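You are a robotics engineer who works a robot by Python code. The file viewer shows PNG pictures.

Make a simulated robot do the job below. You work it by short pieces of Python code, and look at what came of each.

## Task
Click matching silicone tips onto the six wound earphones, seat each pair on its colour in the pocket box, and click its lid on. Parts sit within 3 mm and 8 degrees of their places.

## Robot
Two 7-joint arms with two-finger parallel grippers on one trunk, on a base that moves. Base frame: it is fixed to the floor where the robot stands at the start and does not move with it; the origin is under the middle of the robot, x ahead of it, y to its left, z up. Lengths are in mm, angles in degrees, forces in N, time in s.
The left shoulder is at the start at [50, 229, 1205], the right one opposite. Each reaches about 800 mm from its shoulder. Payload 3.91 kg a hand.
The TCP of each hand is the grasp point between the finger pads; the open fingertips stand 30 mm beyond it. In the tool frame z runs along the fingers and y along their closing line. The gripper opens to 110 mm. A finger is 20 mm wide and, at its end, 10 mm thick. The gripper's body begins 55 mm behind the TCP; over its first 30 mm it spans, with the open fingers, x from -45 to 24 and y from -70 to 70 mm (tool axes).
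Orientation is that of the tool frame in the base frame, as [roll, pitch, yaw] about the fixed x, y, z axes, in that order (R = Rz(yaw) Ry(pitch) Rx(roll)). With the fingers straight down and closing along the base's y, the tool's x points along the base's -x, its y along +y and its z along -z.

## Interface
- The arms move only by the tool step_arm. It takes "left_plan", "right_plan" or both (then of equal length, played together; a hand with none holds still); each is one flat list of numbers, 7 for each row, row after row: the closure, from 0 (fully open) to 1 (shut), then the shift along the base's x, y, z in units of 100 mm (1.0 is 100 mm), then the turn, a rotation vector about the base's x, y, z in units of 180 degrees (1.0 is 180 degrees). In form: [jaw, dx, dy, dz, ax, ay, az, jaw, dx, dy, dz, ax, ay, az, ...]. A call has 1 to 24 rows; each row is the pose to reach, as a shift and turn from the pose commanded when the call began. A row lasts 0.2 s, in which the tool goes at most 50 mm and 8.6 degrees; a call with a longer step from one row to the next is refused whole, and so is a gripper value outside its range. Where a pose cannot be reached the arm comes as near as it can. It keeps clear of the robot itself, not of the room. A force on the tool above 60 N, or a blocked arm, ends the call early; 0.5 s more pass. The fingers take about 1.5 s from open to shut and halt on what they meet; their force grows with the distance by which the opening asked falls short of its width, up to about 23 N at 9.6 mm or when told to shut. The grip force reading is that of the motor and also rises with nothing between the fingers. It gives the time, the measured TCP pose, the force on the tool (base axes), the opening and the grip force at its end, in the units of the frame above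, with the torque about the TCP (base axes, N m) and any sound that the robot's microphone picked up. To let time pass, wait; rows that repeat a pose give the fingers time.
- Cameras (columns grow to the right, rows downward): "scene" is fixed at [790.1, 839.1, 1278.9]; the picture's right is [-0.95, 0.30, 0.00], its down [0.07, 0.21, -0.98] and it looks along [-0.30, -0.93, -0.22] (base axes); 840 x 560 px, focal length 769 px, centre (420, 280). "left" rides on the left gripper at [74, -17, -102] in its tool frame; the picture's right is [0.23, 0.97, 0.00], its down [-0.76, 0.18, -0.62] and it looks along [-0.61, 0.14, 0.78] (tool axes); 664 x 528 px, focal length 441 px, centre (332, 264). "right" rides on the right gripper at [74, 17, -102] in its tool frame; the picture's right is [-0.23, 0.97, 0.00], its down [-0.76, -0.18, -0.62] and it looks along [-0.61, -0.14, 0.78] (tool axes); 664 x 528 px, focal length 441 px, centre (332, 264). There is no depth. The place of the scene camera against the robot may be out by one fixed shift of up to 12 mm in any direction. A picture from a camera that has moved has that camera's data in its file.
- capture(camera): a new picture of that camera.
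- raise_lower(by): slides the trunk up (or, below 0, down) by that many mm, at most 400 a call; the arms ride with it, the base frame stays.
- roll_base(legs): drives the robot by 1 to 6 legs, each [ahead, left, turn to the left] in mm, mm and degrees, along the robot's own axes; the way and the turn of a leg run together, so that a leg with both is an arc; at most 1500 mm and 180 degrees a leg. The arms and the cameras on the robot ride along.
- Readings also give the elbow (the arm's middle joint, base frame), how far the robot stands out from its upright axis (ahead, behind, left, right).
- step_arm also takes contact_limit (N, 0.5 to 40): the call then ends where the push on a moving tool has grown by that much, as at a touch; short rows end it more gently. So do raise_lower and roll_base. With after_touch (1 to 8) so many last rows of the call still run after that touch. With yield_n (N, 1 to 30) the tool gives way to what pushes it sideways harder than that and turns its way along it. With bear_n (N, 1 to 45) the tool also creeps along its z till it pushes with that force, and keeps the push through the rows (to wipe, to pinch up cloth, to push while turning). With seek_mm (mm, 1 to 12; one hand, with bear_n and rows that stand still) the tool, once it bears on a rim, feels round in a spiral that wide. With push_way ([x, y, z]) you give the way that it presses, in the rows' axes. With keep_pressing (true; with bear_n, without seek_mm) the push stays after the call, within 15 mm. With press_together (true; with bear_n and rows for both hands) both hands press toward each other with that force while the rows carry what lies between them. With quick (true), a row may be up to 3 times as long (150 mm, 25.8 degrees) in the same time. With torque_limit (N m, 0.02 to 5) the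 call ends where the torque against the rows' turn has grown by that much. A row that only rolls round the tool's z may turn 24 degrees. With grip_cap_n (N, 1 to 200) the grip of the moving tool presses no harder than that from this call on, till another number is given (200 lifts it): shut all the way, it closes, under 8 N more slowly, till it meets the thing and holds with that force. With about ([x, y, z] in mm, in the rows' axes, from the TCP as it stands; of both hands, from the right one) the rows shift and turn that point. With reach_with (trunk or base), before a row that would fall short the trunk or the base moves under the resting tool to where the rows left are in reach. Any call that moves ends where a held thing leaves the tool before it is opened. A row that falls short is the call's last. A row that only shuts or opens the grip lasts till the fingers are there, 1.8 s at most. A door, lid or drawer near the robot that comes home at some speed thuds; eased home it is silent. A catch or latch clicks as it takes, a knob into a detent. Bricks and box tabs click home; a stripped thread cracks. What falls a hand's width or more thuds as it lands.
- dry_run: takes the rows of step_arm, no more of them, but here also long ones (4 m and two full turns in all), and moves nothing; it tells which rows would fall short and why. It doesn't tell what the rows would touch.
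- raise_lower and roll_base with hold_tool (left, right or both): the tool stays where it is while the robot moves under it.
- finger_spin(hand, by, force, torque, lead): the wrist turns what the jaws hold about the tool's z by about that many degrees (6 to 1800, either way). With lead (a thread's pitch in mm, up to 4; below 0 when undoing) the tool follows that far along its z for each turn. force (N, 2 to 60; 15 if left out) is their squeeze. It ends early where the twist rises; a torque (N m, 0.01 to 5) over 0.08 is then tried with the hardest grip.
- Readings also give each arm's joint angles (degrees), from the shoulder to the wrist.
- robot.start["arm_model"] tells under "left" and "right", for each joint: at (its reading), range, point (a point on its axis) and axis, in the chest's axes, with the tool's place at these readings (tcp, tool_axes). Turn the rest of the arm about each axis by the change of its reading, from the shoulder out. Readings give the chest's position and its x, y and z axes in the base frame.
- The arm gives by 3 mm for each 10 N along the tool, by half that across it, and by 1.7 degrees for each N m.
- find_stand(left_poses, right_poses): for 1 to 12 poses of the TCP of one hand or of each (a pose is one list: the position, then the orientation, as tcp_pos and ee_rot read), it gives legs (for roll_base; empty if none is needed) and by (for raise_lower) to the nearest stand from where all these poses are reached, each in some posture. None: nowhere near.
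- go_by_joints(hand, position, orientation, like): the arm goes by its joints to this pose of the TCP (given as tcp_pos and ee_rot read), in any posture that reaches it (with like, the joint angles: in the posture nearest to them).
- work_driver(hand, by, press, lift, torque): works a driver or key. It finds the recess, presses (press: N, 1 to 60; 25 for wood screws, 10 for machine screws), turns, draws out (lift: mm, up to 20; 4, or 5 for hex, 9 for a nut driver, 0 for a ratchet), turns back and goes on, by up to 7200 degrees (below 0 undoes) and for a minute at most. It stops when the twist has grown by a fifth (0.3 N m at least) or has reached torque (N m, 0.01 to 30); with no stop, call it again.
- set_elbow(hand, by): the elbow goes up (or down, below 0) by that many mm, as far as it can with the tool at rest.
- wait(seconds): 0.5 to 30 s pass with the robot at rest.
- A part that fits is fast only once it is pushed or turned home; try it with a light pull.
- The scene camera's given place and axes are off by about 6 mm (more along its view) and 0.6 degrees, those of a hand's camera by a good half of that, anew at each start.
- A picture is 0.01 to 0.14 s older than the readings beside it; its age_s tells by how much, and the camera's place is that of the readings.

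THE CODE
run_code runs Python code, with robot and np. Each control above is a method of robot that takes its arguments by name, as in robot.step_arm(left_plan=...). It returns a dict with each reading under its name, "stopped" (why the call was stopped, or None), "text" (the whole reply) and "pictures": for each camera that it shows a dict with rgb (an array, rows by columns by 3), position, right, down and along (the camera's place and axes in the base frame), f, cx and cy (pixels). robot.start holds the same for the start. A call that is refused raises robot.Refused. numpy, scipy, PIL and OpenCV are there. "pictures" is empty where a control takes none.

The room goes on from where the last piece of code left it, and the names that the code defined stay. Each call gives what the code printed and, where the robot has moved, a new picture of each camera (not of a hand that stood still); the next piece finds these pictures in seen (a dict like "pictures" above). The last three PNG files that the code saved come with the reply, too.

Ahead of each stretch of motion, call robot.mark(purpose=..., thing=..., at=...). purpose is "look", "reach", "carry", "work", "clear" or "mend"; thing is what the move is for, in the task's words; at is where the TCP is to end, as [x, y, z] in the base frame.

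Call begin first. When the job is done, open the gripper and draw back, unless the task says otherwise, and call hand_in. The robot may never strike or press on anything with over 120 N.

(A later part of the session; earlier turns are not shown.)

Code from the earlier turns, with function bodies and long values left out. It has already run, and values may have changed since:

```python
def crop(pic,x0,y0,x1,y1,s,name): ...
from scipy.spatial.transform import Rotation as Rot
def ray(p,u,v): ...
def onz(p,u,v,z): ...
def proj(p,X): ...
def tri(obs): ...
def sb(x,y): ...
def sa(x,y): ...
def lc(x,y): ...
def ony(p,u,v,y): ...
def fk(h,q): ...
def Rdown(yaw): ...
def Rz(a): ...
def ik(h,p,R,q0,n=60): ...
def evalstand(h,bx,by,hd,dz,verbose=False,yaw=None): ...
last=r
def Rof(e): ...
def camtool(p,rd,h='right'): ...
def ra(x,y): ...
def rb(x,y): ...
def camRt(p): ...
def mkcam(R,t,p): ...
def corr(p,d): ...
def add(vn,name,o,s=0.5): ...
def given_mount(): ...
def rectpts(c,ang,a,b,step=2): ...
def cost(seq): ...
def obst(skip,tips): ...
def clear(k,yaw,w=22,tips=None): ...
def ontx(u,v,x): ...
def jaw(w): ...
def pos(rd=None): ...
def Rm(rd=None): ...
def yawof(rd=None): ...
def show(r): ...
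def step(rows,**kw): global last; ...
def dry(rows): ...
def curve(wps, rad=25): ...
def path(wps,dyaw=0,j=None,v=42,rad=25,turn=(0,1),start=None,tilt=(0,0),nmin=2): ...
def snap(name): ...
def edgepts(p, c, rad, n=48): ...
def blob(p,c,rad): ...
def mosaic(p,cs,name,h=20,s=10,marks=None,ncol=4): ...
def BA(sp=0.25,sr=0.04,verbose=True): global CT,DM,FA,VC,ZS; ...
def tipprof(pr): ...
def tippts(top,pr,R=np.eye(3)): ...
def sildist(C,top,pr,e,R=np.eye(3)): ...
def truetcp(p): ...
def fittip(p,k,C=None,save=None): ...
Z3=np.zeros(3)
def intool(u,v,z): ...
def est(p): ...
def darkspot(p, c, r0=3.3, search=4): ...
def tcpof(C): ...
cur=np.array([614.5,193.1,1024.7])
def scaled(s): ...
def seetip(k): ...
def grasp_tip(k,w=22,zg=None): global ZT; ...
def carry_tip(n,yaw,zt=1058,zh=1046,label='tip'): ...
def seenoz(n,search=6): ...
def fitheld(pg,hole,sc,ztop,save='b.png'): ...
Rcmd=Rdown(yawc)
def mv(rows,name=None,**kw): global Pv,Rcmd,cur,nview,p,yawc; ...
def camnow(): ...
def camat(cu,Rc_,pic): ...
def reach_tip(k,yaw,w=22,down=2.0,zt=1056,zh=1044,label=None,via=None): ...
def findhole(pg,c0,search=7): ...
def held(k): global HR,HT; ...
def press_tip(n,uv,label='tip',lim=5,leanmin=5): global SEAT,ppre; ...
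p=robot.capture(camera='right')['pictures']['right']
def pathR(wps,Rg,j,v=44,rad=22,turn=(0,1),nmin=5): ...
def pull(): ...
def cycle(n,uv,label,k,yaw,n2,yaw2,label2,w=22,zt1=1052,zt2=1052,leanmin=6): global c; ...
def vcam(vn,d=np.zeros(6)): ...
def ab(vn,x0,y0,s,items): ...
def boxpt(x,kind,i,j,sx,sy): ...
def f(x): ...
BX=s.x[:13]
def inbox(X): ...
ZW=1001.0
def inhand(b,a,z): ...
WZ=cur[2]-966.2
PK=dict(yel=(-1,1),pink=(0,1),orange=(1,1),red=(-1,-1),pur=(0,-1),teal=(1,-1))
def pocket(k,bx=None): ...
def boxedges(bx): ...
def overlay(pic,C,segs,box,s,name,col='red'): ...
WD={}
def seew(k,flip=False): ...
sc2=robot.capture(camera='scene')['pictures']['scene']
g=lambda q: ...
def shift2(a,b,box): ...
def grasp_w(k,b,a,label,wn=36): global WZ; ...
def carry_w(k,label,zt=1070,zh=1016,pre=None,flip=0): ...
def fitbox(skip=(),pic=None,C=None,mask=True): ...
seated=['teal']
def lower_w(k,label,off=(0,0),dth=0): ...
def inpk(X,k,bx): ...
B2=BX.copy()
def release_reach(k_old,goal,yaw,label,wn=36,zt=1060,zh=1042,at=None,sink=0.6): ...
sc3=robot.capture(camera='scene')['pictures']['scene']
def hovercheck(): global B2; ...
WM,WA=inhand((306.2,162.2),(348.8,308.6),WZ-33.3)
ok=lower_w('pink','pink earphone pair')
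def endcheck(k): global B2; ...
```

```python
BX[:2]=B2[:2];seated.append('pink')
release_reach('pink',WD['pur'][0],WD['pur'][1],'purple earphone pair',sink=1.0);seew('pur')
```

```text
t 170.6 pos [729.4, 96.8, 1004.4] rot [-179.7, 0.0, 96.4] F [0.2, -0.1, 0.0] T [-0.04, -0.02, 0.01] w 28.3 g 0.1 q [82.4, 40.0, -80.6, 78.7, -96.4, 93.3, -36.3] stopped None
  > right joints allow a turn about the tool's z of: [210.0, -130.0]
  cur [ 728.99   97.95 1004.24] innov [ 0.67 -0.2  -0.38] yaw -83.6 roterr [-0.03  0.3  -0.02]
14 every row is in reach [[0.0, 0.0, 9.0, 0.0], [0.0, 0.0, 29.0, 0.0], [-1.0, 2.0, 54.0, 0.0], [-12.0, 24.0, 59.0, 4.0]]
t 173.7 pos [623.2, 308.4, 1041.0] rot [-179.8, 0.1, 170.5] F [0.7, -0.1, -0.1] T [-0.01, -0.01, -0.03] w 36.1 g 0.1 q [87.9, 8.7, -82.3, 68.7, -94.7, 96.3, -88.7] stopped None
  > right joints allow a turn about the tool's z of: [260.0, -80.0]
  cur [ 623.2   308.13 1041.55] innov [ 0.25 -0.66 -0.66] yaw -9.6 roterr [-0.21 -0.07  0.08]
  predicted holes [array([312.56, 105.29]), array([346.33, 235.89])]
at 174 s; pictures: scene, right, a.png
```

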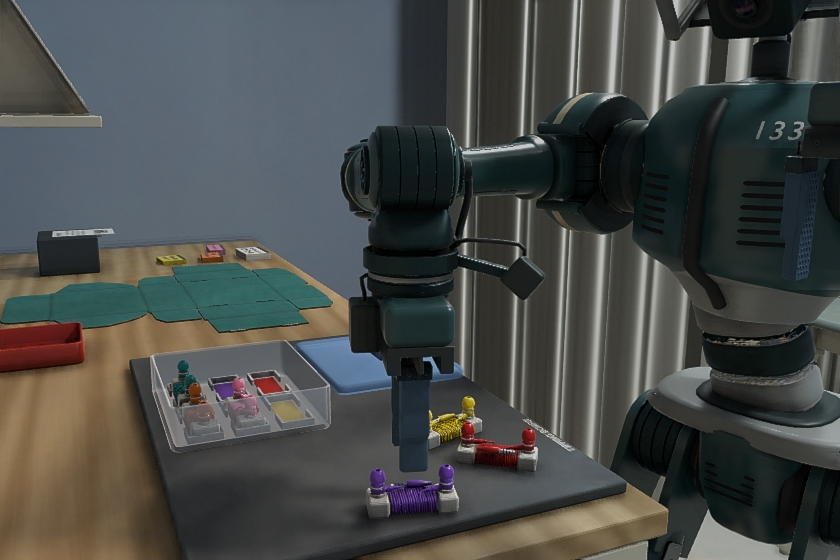

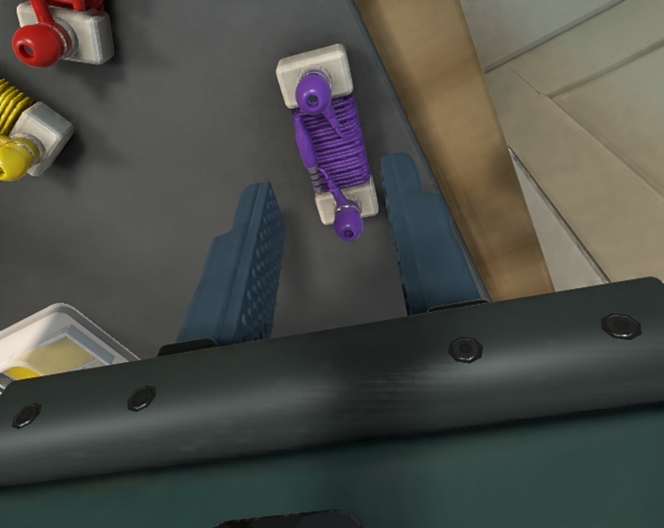

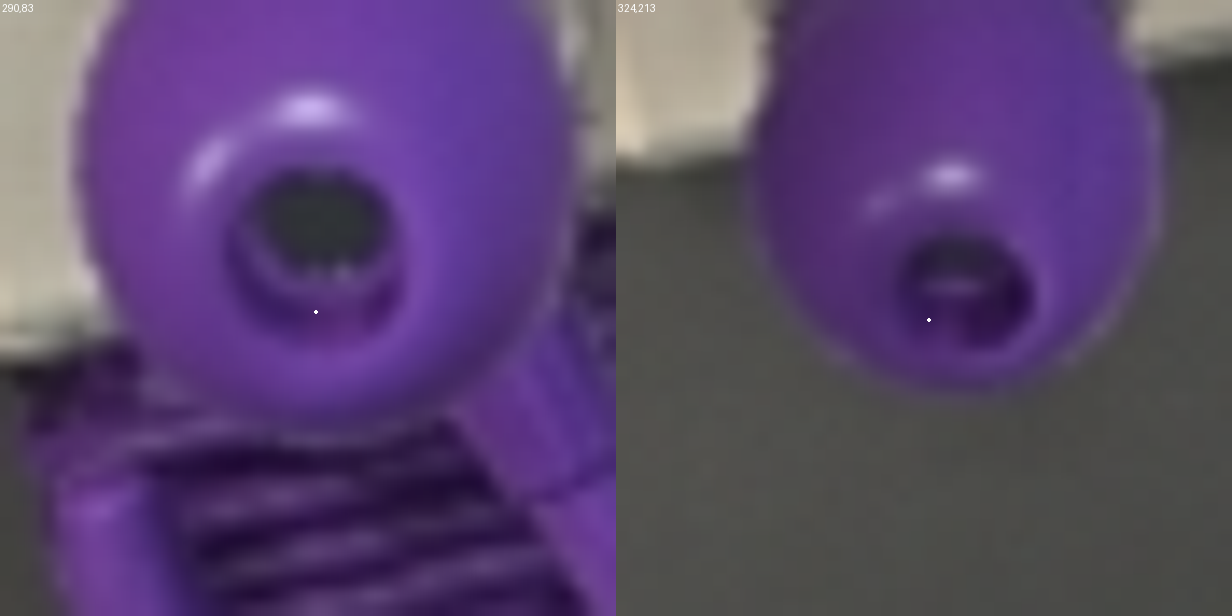

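```python
grasp_w('pur',(290+316/14,83+258/14),(324+347/14,213+293/14),'purple earphone pair')
WM=np.array([-0.6,0,0]);WA=0
def carry_w(k,label,zt=1070,zh=1016,pre=None):
    Rg=Rdown(BX[2]-90+WA);G=pocket(k)+Rz(BX[2])@[-0.4*PK[k][0],0,0]-Rg@np.r_[WM[:2],0]
    robot.mark(purpose='carry',thing=label,at=[float(G[0]),float(G[1]),1004.])
    rows=pathR([[cur[0],cur[1],zt],[G[0],G[1],zt],[G[0],G[1],zh]],Rg,1,turn=pre or (0.12,0.83),rad=16,v=32)
    tx=dry(rows);print(len(rows),tx,[np.round(np.r_[cur+o[1]-[G[0],G[1],0],o[2][2]]).tolist() for o in rows[-7:]])
    if 'every row' not in tx: raise Exception('reach')
    mv(rows)
carry_w('pur','purple earphone pair');hovercheck()
```

```text
winder [622.2  309.47 999.5 ] -8.690506506212543 54.508855204382954
t 175.7 pos [623.8, 311.3, 1001.9] rot [-179.9, 0.0, 171.2] F [0.1, 0.2, 0.7] T [0.0, -0.02, 0.01] w 24.3 g 12.6 q [84.5, 8.5, -84.4, 68.5, -97.0, 92.6, -89.6] stopped None
  > right joints allow a turn about the tool's z of: [260.0, -80.0]
  cur [ 622.85  309.91 1001.34] innov [1.43 0.96 0.75] yaw -8.7 roterr [-0.1   0.02 -0.11]
16 every row is in reach [[-33.0, 85.0, 1070.0, -58.0], [-22.0, 55.0, 1070.0, -66.0], [-10.0, 25.0, 1070.0, -74.0], [-0.0, 1.0, 1061.0, -75.0], [0.0, -0.0, 1038.0, -75.0], [0.0, -0.0, 1023.0, -75.0], [0.0, -0.0, 1016.0, -75.0]]
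t 179.3 pos [737.2, 15.2, 1014.9] rot [180.0, 0.3, 96.7] F [0.4, 0.8, 0.3] T [-0.01, 0.0, 0.0] w 24.3 g 12.3 q [82.2, 51.6, -78.9, 83.4, -95.5, 94.5, -43.4] stopped None
  > right joints allow a turn about the tool's z of: [210.0, -120.0]
  cur [ 737.09   15.8  1015.51] innov [-0.91 -1.3  -0.65] yaw -83.6 roterr [-0.3  -0.03  0.28]
  box shift [ 0.61 -0.39 -0.26] score 0.453 n 367
at 179 s; pictures: scene, right, b.png, a.png
```

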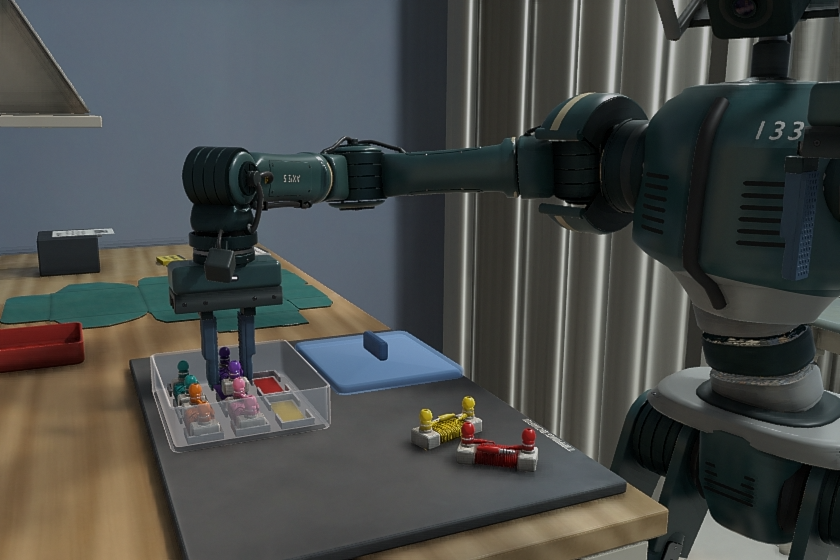

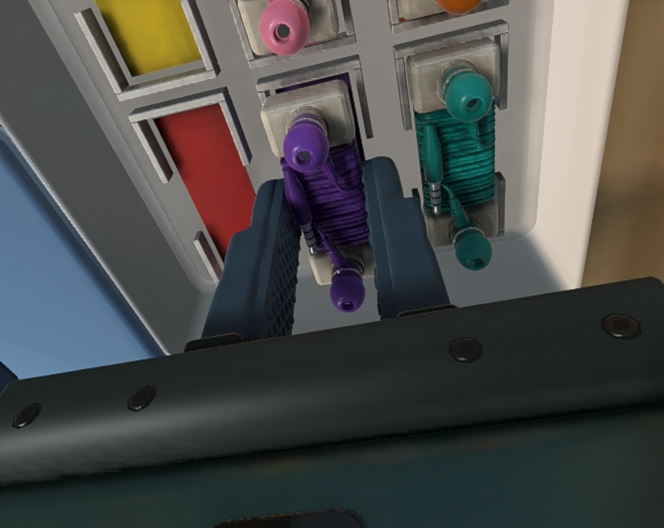

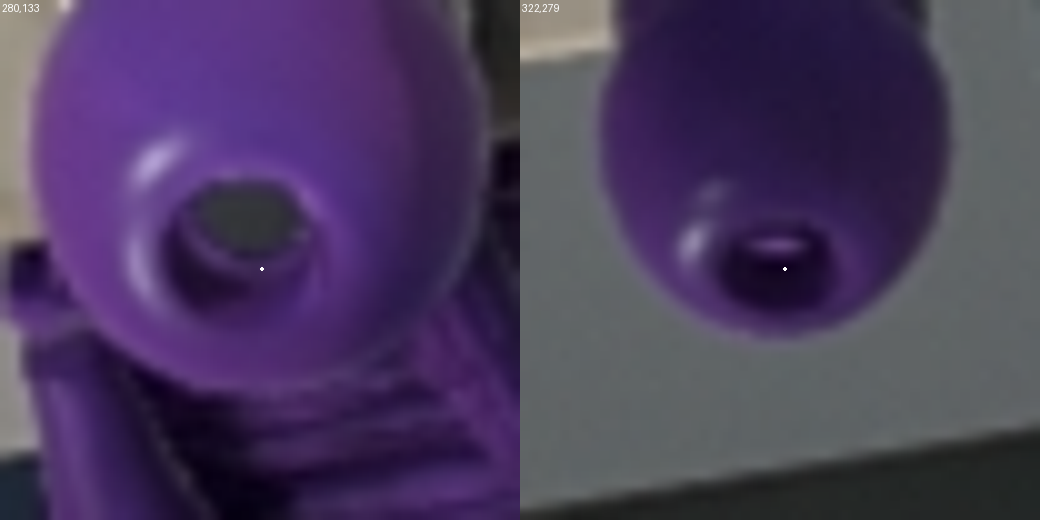

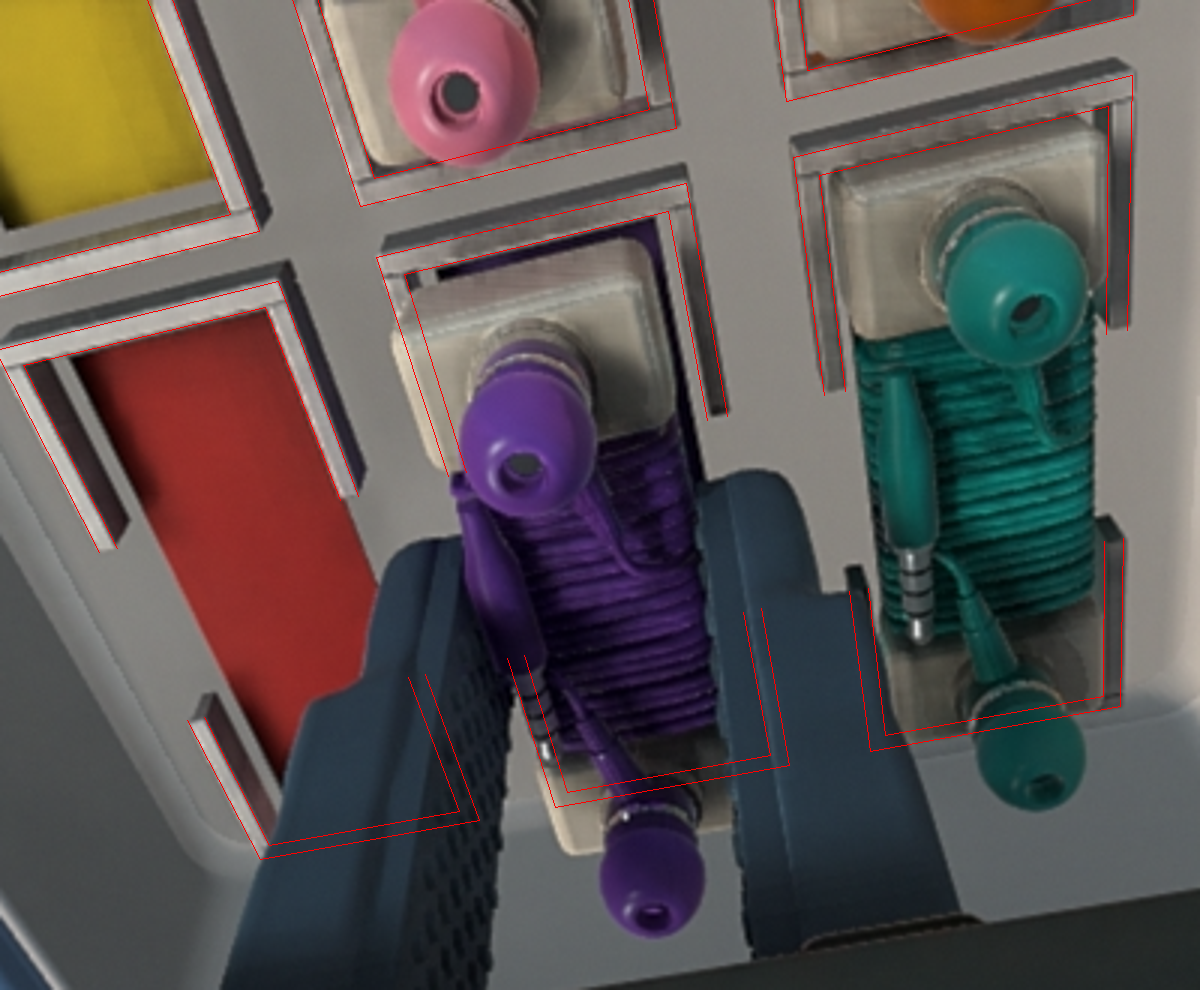

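```python
WM,WA=inhand((304.4,158.0),(347.5,305.8),WZ-33.3);BX[:3]=B2[:3]
def settle_w(k,label,off=(0,0)):
    G=pocket(k)+Rz(BX[2])@[off[0],off[1],0]-Rcmd@np.r_[WM[:2],0];d=G-cur;d[2]=-(cur[2]-WZ-978.3);print('  need',d)
    if np.linalg.norm(d[:2])>1.0:
        mv([(1,d,Z3)]);BX[:3]+=fitbox(seated);print('  in pocket',inpk(cur+Rcmd@np.r_[WM[:2],0],k,BX))
    Rg=Rdown(BX[2]-90+WA);G=pocket(k)+Rz(BX[2])@[off[0],off[1],0]-Rg@np.r_[WM[:2],0]
    d=G-cur;d[2]=0;rv=Rot.from_matrix(Rg@Rcmd.T).as_rotvec(degrees=True);h=cur[2]-969.3-WZ
    if np.linalg.norm(d)<0.5: d=d*0
    if np.linalg.norm(rv)<0.5: rv=Z3
    zs=[1.0]+list(np.arange(3,h-1.5,2.2));zs+=list(np.arange(zs[-1]+1.4,h+4.5,1.2));print('  shift',d,rv,round(h,1))
    r=mv([(1,d+[0,0,-z],rv) for z in zs],contact_limit=3)
    print('  winder bottom at',round(cur[2]-WZ,2));endcheck(k);return bool(r['stopped']) and cur[2]-WZ<971.8
ok=settle_w('pur','purple earphone pair');print(ok)
```

```text
in hand: mid [ 0.38 -0.31] angle 0.01 span 54.49
  need [ 1.54 -0.36 -2.07]
t 179.8 pos [737.6, 15.7, 1013.3] rot [180.0, 0.1, 96.5] F [0.1, -0.5, 0.1] T [0.0, -0.01, 0.01] w 24.3 g 12.4 q [82.1, 51.6, -79.0, 83.1, -95.5, 94.3, -43.7] stopped None
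  > right joints allow a turn about the tool's z of: [210.0, -120.0]
  cur [ 738.05   15.61 1013.6 ] innov [-1.28  0.4   0.35] yaw -83.6 roterr [-0.1  -0.01  0.08]
  box shift [0.2  0.71 0.03] score 0.468 n 370
  in pocket [-0.85 -0.44]
  shift [0.79 0.53 0.  ] [0. 0. 0.] 9.2
t 181.0 pos [739.2, 15.7, 1011.2] rot [180.0, 0.1, 96.5] F [-0.6, 0.0, 1.0] T [0.02, 0.02, -0.02] w 24.3 g 12.5 q [81.9, 51.3, -79.0, 82.7, -95.7, 94.0, -43.8] stopped stopped in row 4 (right hand): the force on the tool changed by as much as was asked; the commanded pose now lies on the row's line, as far along as the tool got
  > right joints allow a turn about the tool's z of: [210.0, -120.0]
  > stopped in row 4 (right hand): the force on the tool changed by as much as was asked; the commanded pose now lies on the row's line, as far along as the tool got
  cur [ 738.8    16.11 1011.41] innov [-0.07 -0.06 11.43] yaw -83.6 roterr [-0.1  -0.01  0.08]
  winder bottom at 976.27
  box shift [-0.37 -0.72  0.01] score 0.456 n 372
  in pocket [0.38 0.64]
False
at 181 s; pictures: scene, right, a.png
```

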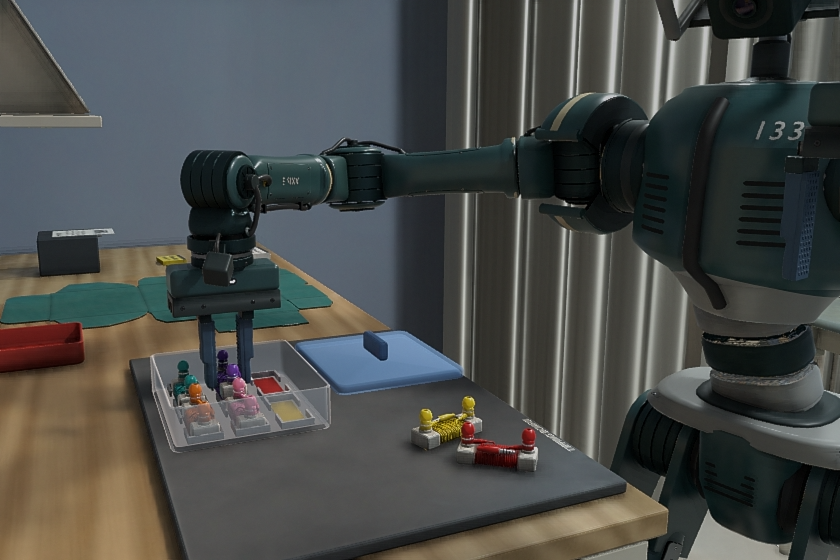

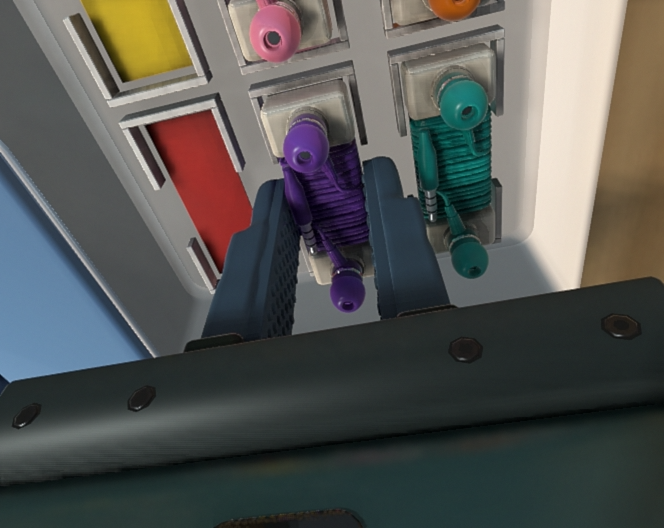

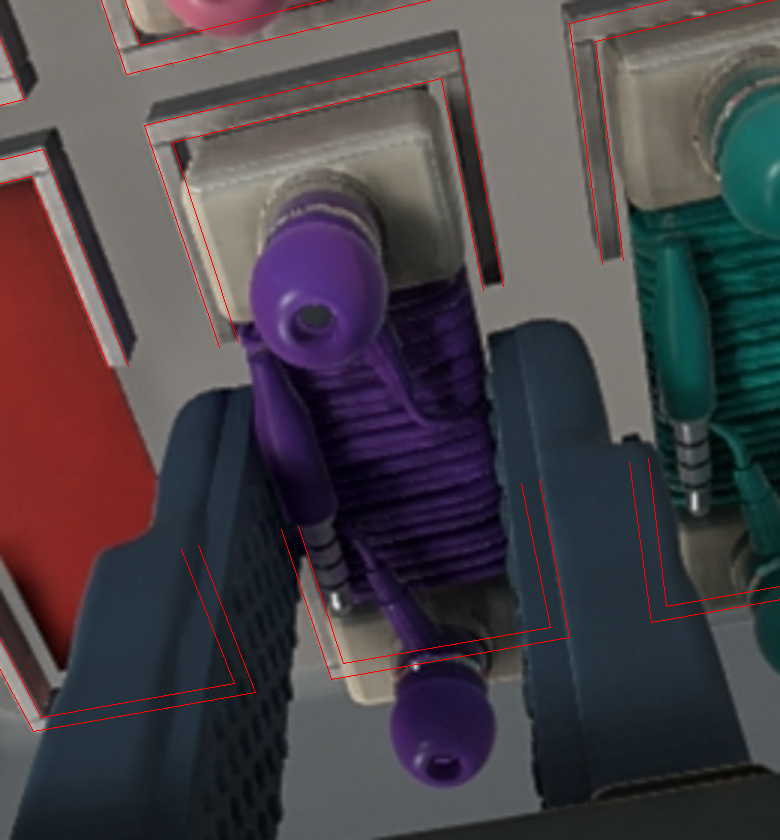

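```python
crop(p,240,55,380,165,10,'a.png')
```

```text
at 181 s; pictures: a.png
```

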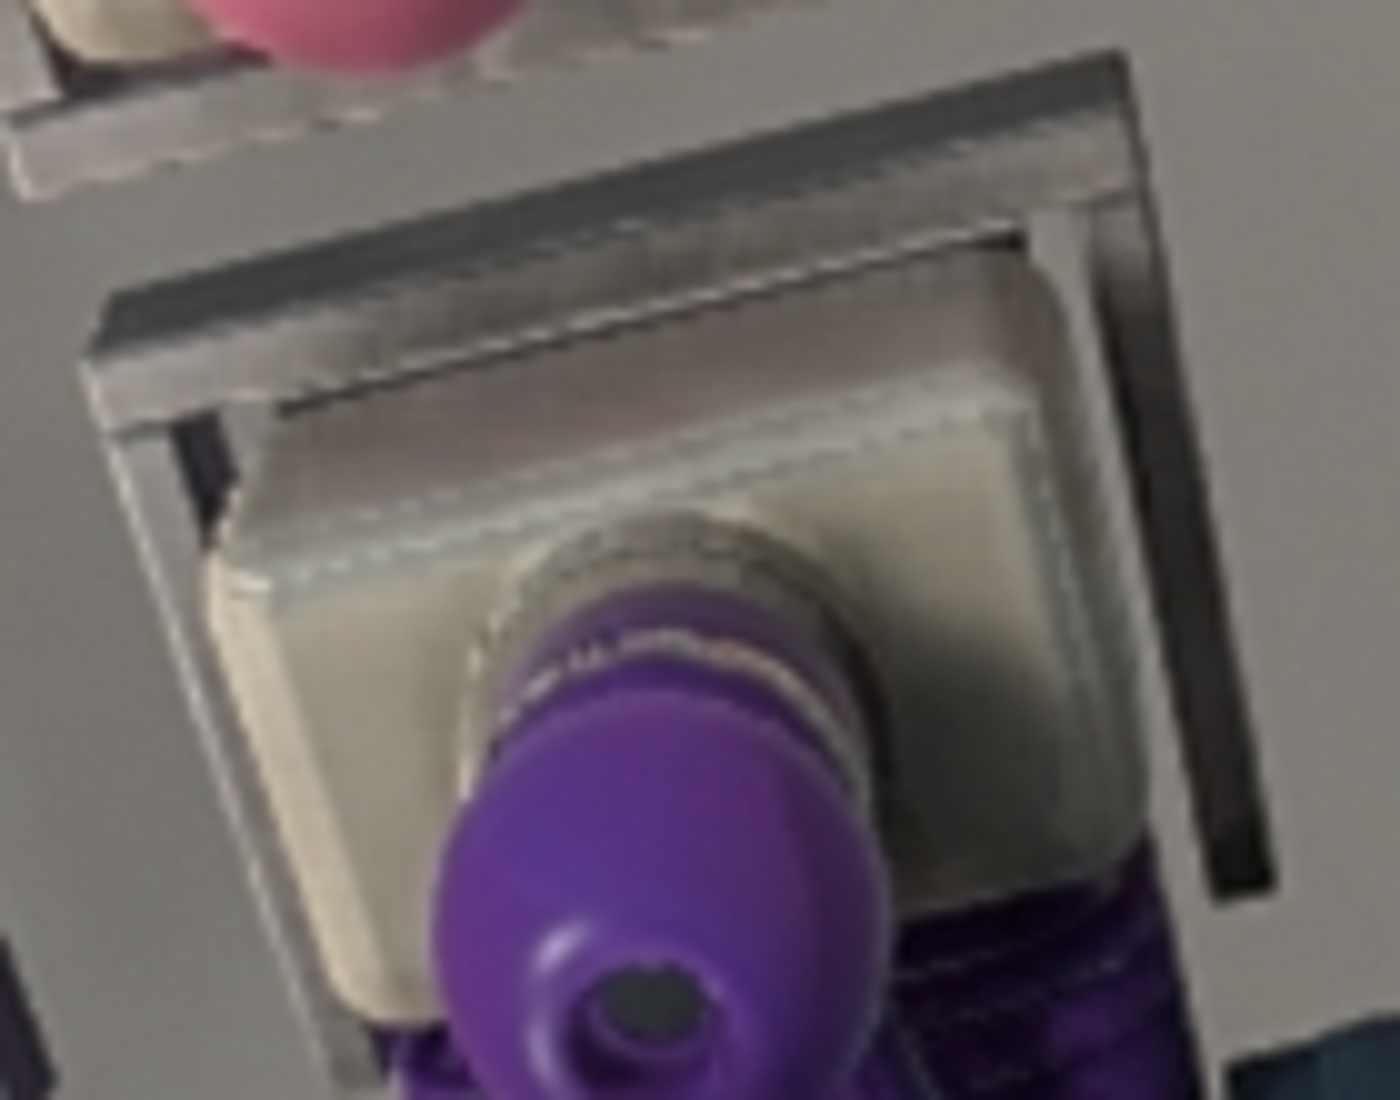

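```python
BX[:3]=B2[:3]
robot.mark(purpose='mend',thing='purple earphone pair caught on a pocket wall',at=[float(cur[0]),float(cur[1]-1),1004.])
d=Rz(BX[2])@[-0.35,-0.9,0]
r=mv([(1,d+[0,0,z],Z3) for z in (0.7,-0.6,-2.2,-4.0,-5.7,-7.0,-8.2,-9.4,-10.6,-11.8)],contact_limit=3)
print('winder bottom at',cur[2]-WZ);endcheck('pur')
```

```text
t 183.3 pos [740.0, 16.8, 1005.1] rot [180.0, 0.2, 96.5] F [0.0, 1.2, 0.3] T [-0.01, 0.0, 0.0] w 24.3 g 12.4 q [81.2, 51.4, -79.2, 82.8, -96.1, 93.3, -43.8] stopped stopped in row 9 (right hand): the force on the tool changed by as much as was asked; the commanded pose now lies on the row's line, as far along as the tool got
  > right joints allow a turn about the tool's z of: [210.0, -120.0]
  > stopped in row 9 (right hand): the force on the tool changed by as much as was asked; the commanded pose now lies on the row's line, as far along as the tool got
  cur [ 739.02   16.33 1005.09] innov [0.84 1.45 5.49] yaw -83.6 roterr [-0.2  -0.02  0.08]
winder bottom at 969.946316471777
  box shift [0.22 0.97 0.07] score 0.461 n 341
  in pocket [ 0.25 -0.1 ]
at 183 s; pictures: scene, right, a.png
```

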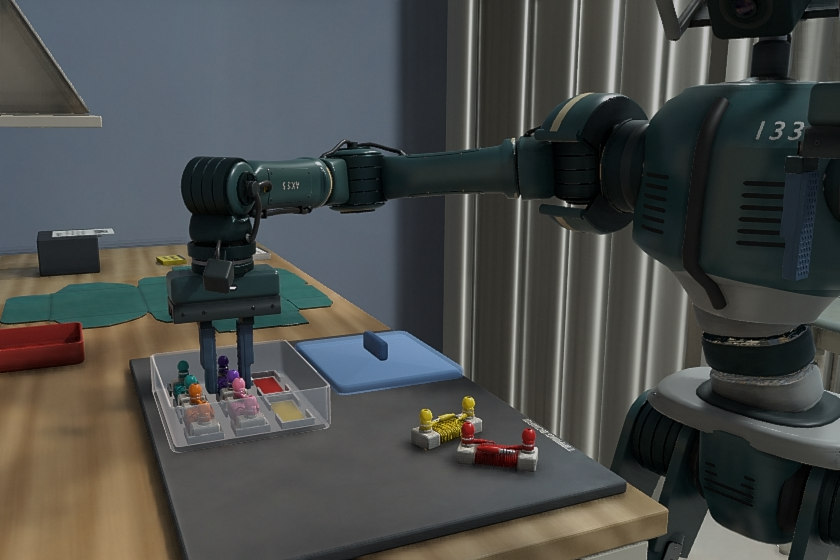

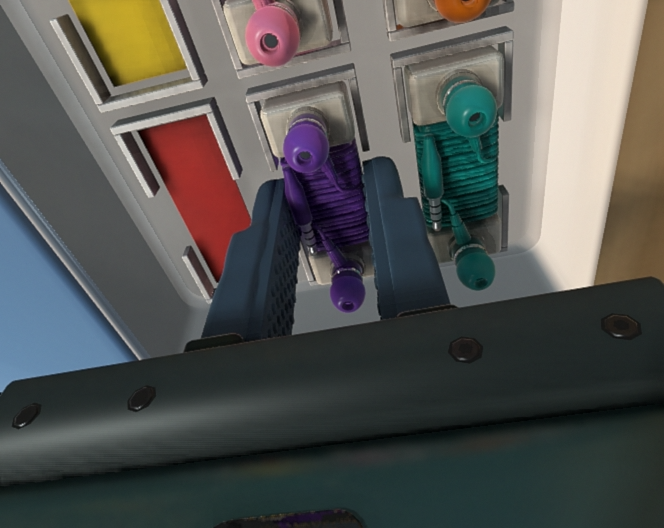

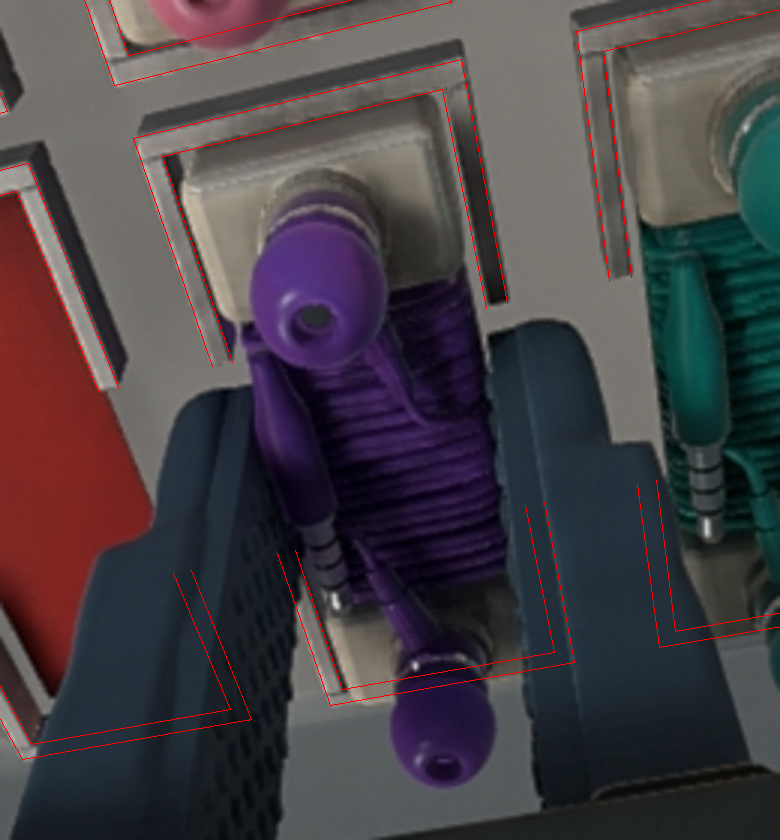

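```python
BX[:2]=(BX[:2]+B2[:2])/2;seated.append('pur')
release_reach('pur',WD['red'][0],WD['red'][1],'red earphone pair',sink=0.8);seew('red')
```

```text
t 183.8 pos [739.2, 16.0, 1004.3] rot [180.0, 0.2, 96.5] F [0.2, -0.9, 0.4] T [0.02, -0.02, 0.0] w 28.5 g 0.0 q [81.1, 51.4, -79.2, 82.8, -96.1, 93.2, -43.8] stopped None
  > right joints allow a turn about the tool's z of: [210.0, -120.0]
  cur [ 738.94   16.38 1003.96] innov [-0.22  0.09 -0.64] yaw -83.6 roterr [-0.2  -0.02  0.08]
15 every row is in reach [[0.0, 0.0, 11.0, 0.0], [0.0, 0.0, 32.0, 0.0], [-6.0, 7.0, 59.0, 0.0], [-27.0, 29.0, 60.0, 2.0]]
t 187.2 pos [524.4, 253.0, 1042.9] rot [-180.0, 0.1, 148.9] F [-0.7, -0.3, 0.3] T [0.0, -0.03, -0.01] w 35.7 g 0.0 q [85.9, 19.3, -80.9, 100.7, -92.5, 98.5, -45.8] stopped None
  > right joints allow a turn about the tool's z of: [220.0, -120.0]
  cur [ 524.66  252.8  1042.62] innov [-0.45 -0.42  0.81] yaw -31.1 roterr [-0.05 -0.09 -0.03]
  predicted holes [array([313.06, 105.24]), array([346.53, 235.08])]
at 187 s; pictures: scene, right, a.png
```

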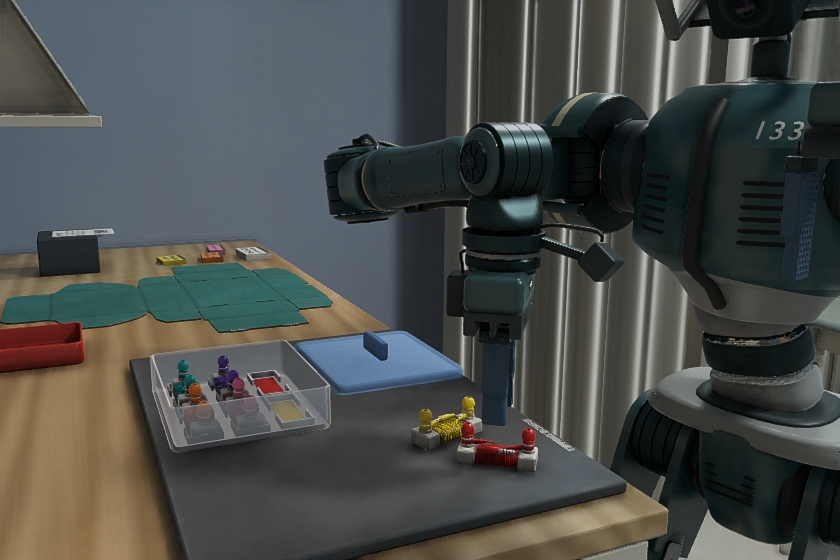

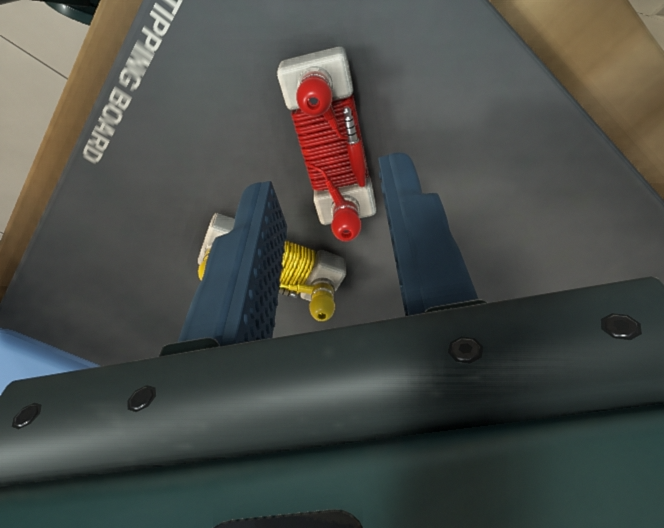

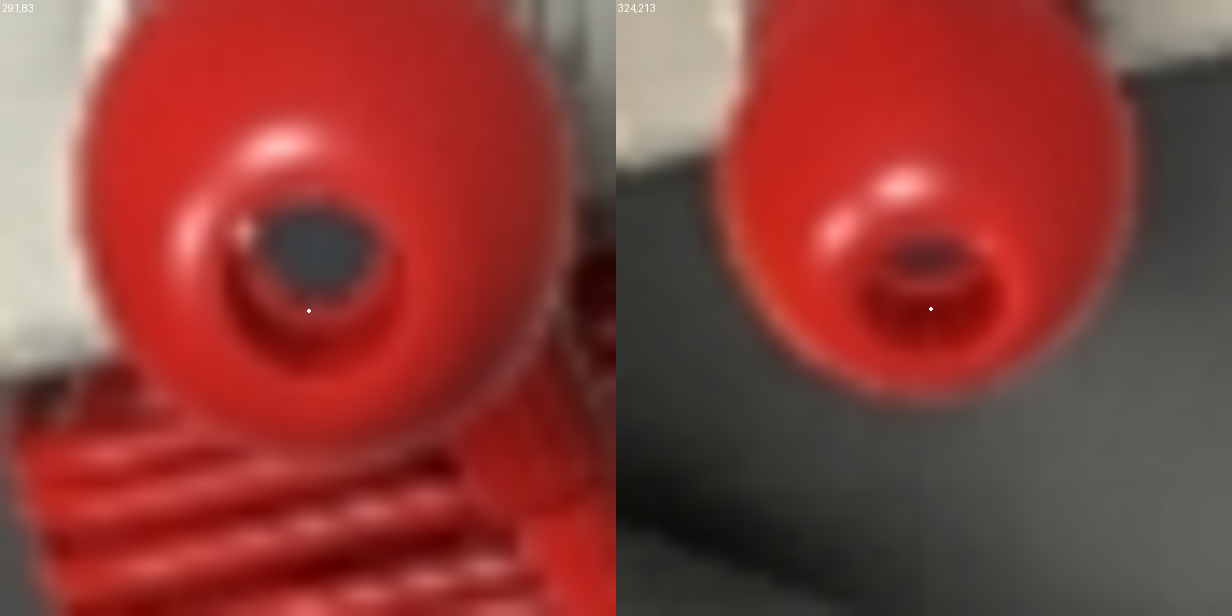

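```python
grasp_w('red',(291+315/14,83+285/14),(324+313/14,213+293/14),'red earphone pair')
WM=np.array([-0.2,0,0]);WA=0
carry_w('red','red earphone pair');hovercheck()
```

```text
winder [524.6  253.56 999.5 ] -31.33762445281934 53.99442280220193
t 189.1 pos [526.6, 253.2, 1001.9] rot [-180.0, 0.2, 148.7] F [-0.2, -0.1, 0.0] T [-0.04, -0.01, 0.0] w 24.8 g 12.6 q [82.1, 19.5, -84.0, 100.6, -96.8, 94.8, -46.2] stopped None
  > right joints allow a turn about the tool's z of: [220.0, -120.0]
  cur [ 525.12  253.33 1001.29] innov [ 1.08 -0.48  0.6 ] yaw -31.3 roterr [-0.1  -0.17  0.04]
16 every row is in reach [[-49.0, 69.0, 1070.0, -41.0], [-31.0, 44.0, 1070.0, -46.0], [-14.0, 20.0, 1070.0, -52.0], [-0.0, 0.0, 1059.0, -52.0], [0.0, -0.0, 1037.0, -52.0], [0.0, -0.0, 1023.0, -52.0], [0.0, -0.0, 1016.0, -52.0]]
t 192.6 pos [694.2, 11.5, 1013.1] rot [179.9, 0.1, 96.3] F [0.1, -0.4, -0.1] T [-0.01, -0.06, -0.01] w 24.5 g 12.2 q [79.7, 57.0, -76.9, 95.6, -95.2, 95.1, -36.6] stopped None
  > right joints allow a turn about the tool's z of: [210.0, -130.0]
  cur [ 694.3    11.17 1014.3 ] innov [-0.77 -0.77 -2.3 ] yaw -83.8 roterr [-0.09 -0.11  0.09]
  box shift [-0.31  0.1   0.29] score 0.408 n 170
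at 193 s; pictures: scene, right, b.png, a.png
```

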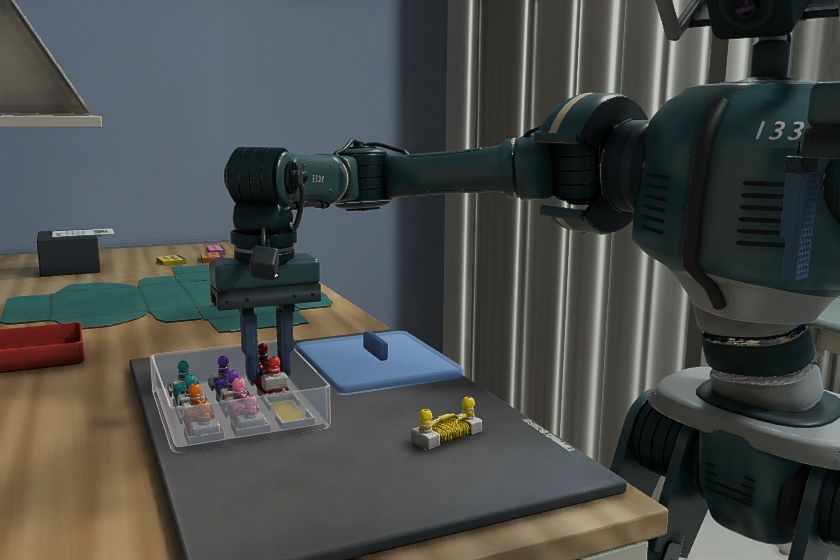

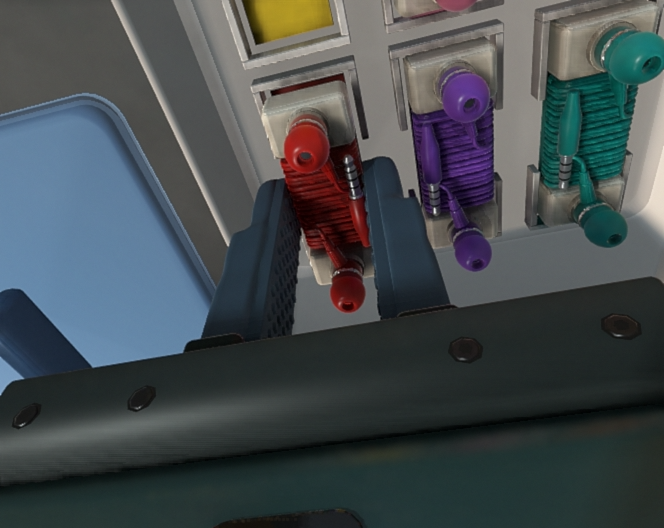

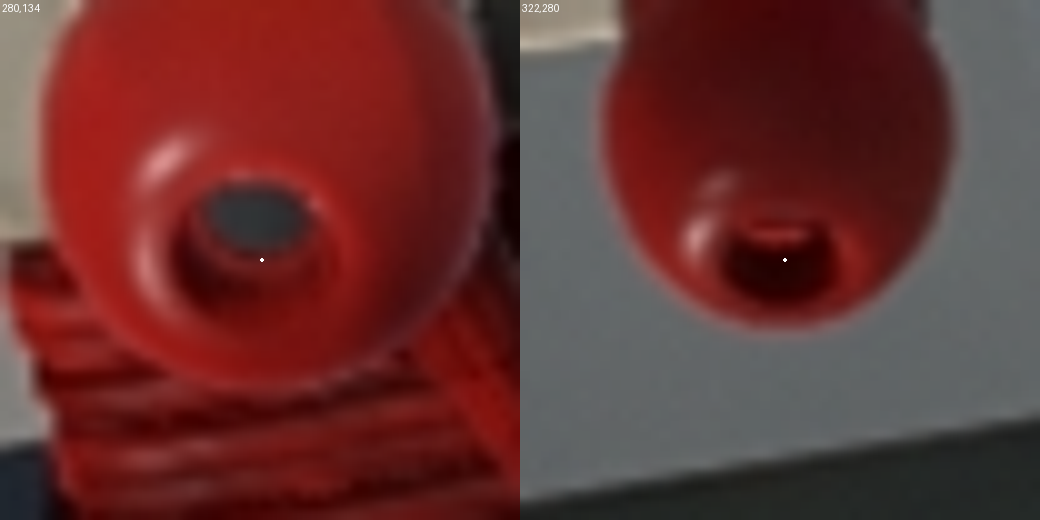

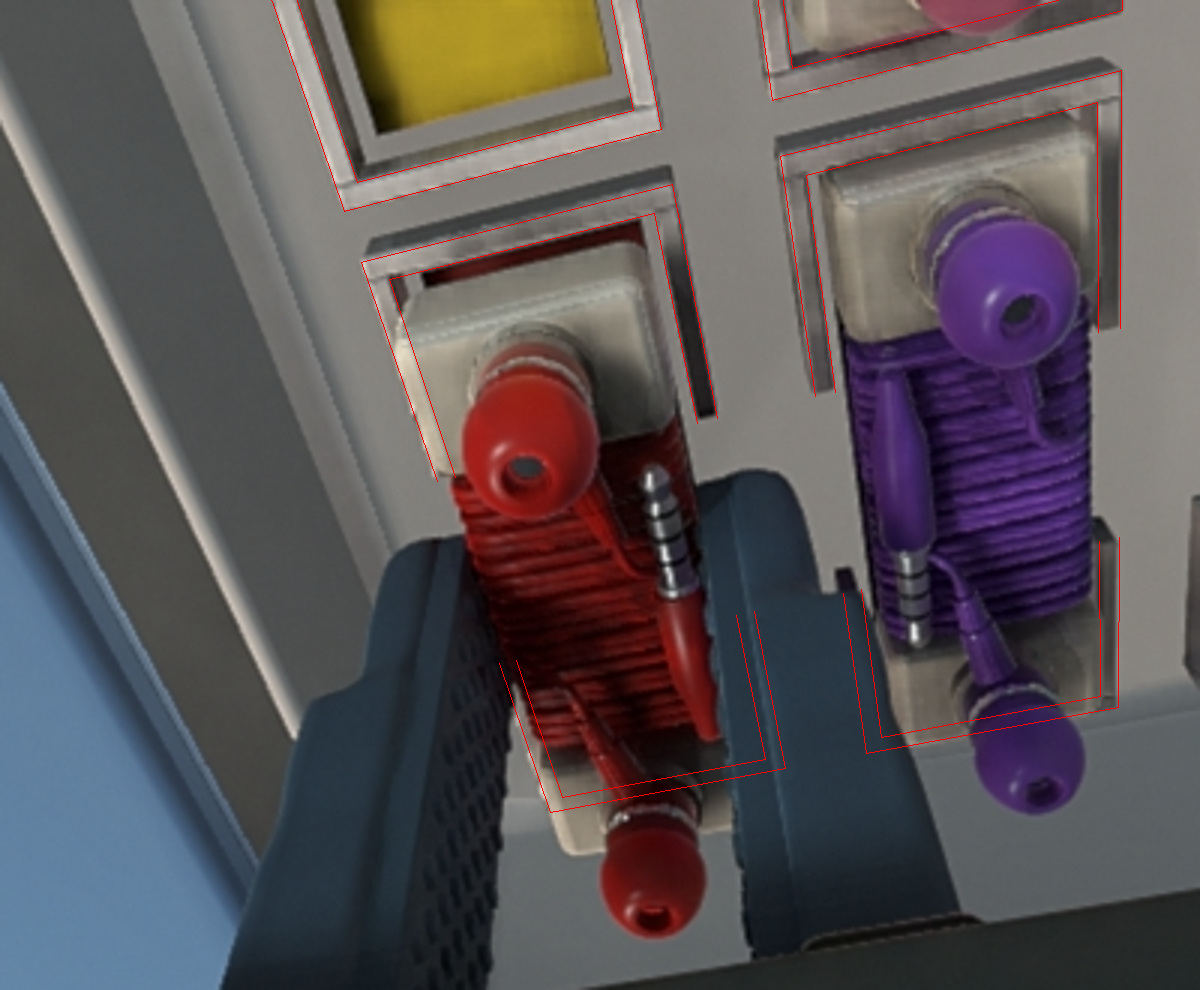

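```python
WM,WA=inhand((305.4,158.7),(347.9,306.1),WZ-33.3);BX[:3]=B2[:3];print(inpk(cur+Rcmd@np.r_[WM[:2],0],'red',BX))
ok=lower_w('red','red earphone pair',off=(0.1,-0.7));print(ok);endcheck('red')
```

```text
in hand: mid [ 0.21 -0.15] angle 0.11 span 54.38
[-0.3  -0.01]
  shift [ 0.48 -0.64  0.  ] [ 0.  -0.   0.4] to floor 10.2
t 194.8 pos [694.7, 9.6, 1004.9] rot [179.9, 0.1, 96.3] F [0.0, -0.1, -0.1] T [-0.04, -0.01, -0.03] w 24.5 g 11.9 q [78.8, 57.0, -77.2, 95.5, -95.9, 94.0, -36.7] stopped stopped in row 9 (right hand): the force on the tool changed by as much as was asked; the commanded pose now lies on the row's line, as far along as the tool got
  > right joints allow a turn about the tool's z of: [210.0, -130.0]
  > stopped in row 9 (right hand): the force on the tool changed by as much as was asked; the commanded pose now lies on the row's line, as far along as the tool got
  cur [ 694.52   10.2  1005.  ] innov [-0.41 -0.47  4.71] yaw -83.4 roterr [-0.09 -0.11 -0.31]
  winder bottom at 969.91
True
  box shift [-0.31 -0.38  0.45] score 0.379 n 153
  in pocket [-0.16 -0.31]
at 195 s; pictures: scene, right, a.png
```

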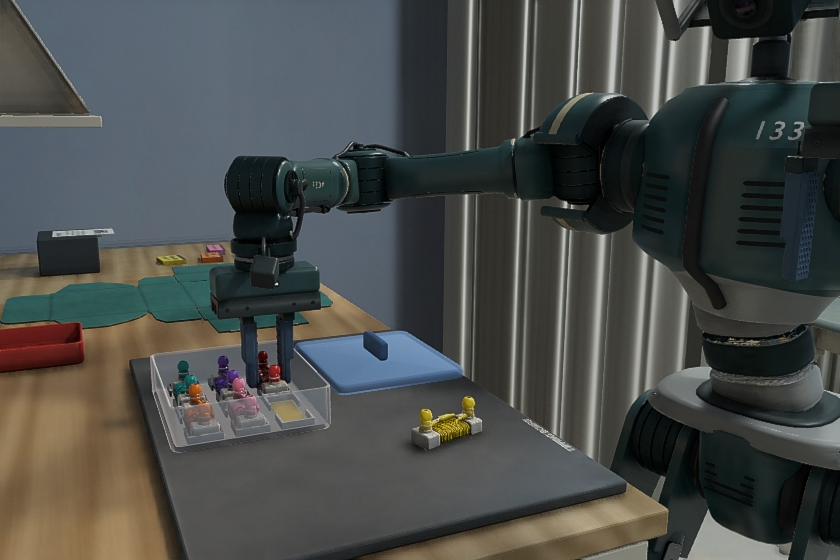

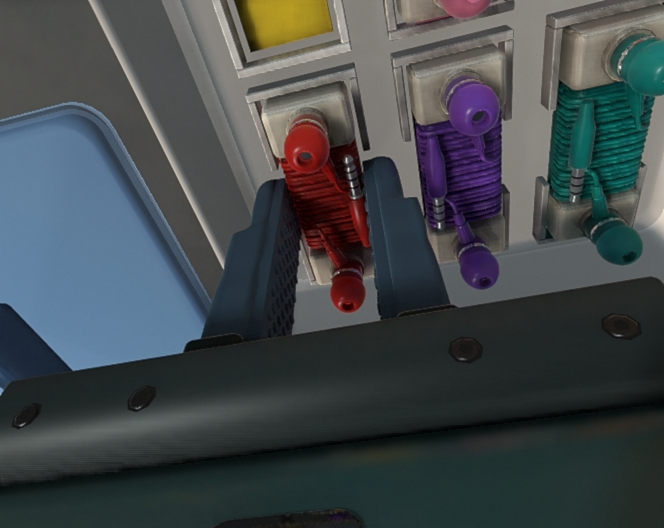

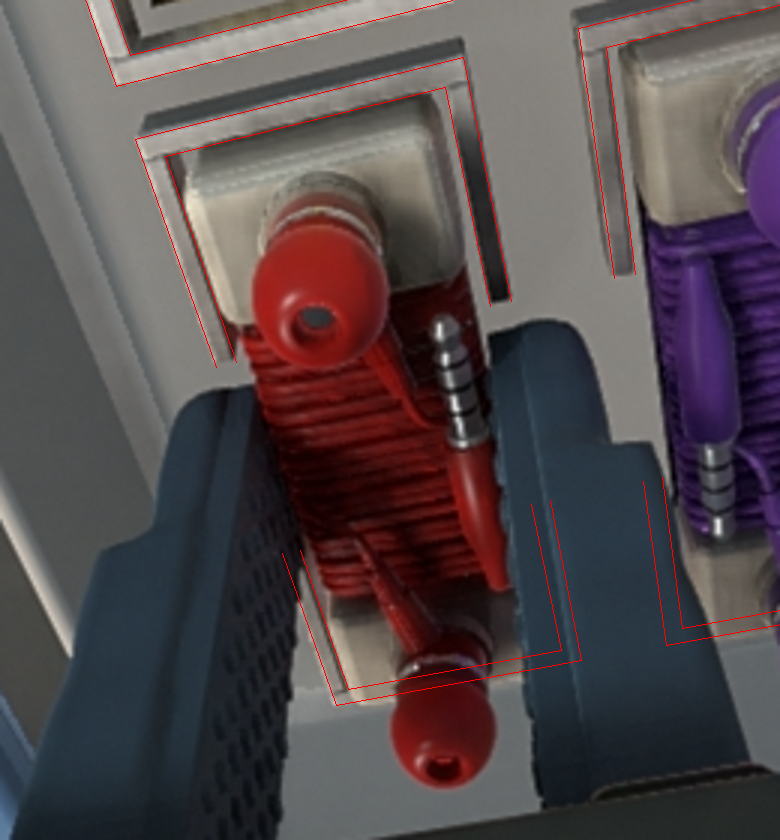

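```python
seated.append('red');WD['yel']=(WD['yel'][0],WD['yel'][1]-180)
sc3=robot.capture(camera='scene')['pictures']['scene']
release_reach('red',WD['yel'][0],WD['yel'][1],'yellow earphone pair',sink=0.7);seew('yel')
sc4=robot.capture(camera='scene')['pictures']['scene'];print(shift2(sc3,sc4,(172,425,335,455)),shift2(sc3,sc4,(148,345,235,400)))
```

```text
t 195.4 pos [695.5, 11.4, 1004.5] rot [179.9, 0.2, 96.3] F [1.4, 0.6, -0.8] T [0.01, 0.0, -0.02] w 28.5 g 0.2 q [78.6, 57.0, -77.2, 95.4, -95.9, 93.9, -36.7] stopped None
  > right joints allow a turn about the tool's z of: [210.0, -130.0]
  cur [ 695.31   10.73 1004.46] innov [0.23 1.06 0.32] yaw -83.4 roterr [-0.19 -0.12 -0.31]
14 every row is in reach [[0.0, 0.0, 9.0, -0.0], [0.0, 0.0, 28.0, -0.0], [-1.0, 2.0, 53.0, -0.0], [-16.0, 20.0, 59.0, -4.0]]
t 198.7 pos [548.4, 188.8, 1042.3] rot [179.9, 0.0, 21.6] F [-0.8, 0.0, -0.4] T [0.01, -0.04, -0.02] w 36.6 g 0.0 q [82.6, 31.3, -77.4, 108.5, -93.3, 100.4, 76.7] stopped None
  > right joints allow a turn about the tool's z of: [90.0, -240.0]
  cur [ 548.32  189.45 1041.72] innov [-0.48  0.36 -0.42] yaw -158.3 roterr [-0.09 -0.04 -0.06]
  predicted holes [array([312.39, 105.26]), array([346.16, 235.74])]
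(array([0.39, 0.44], dtype=float32), 0.905) (array([ 0.14, -0.1 ], dtype=float32), 0.877)
at 199 s; pictures: scene, right, a.png
```

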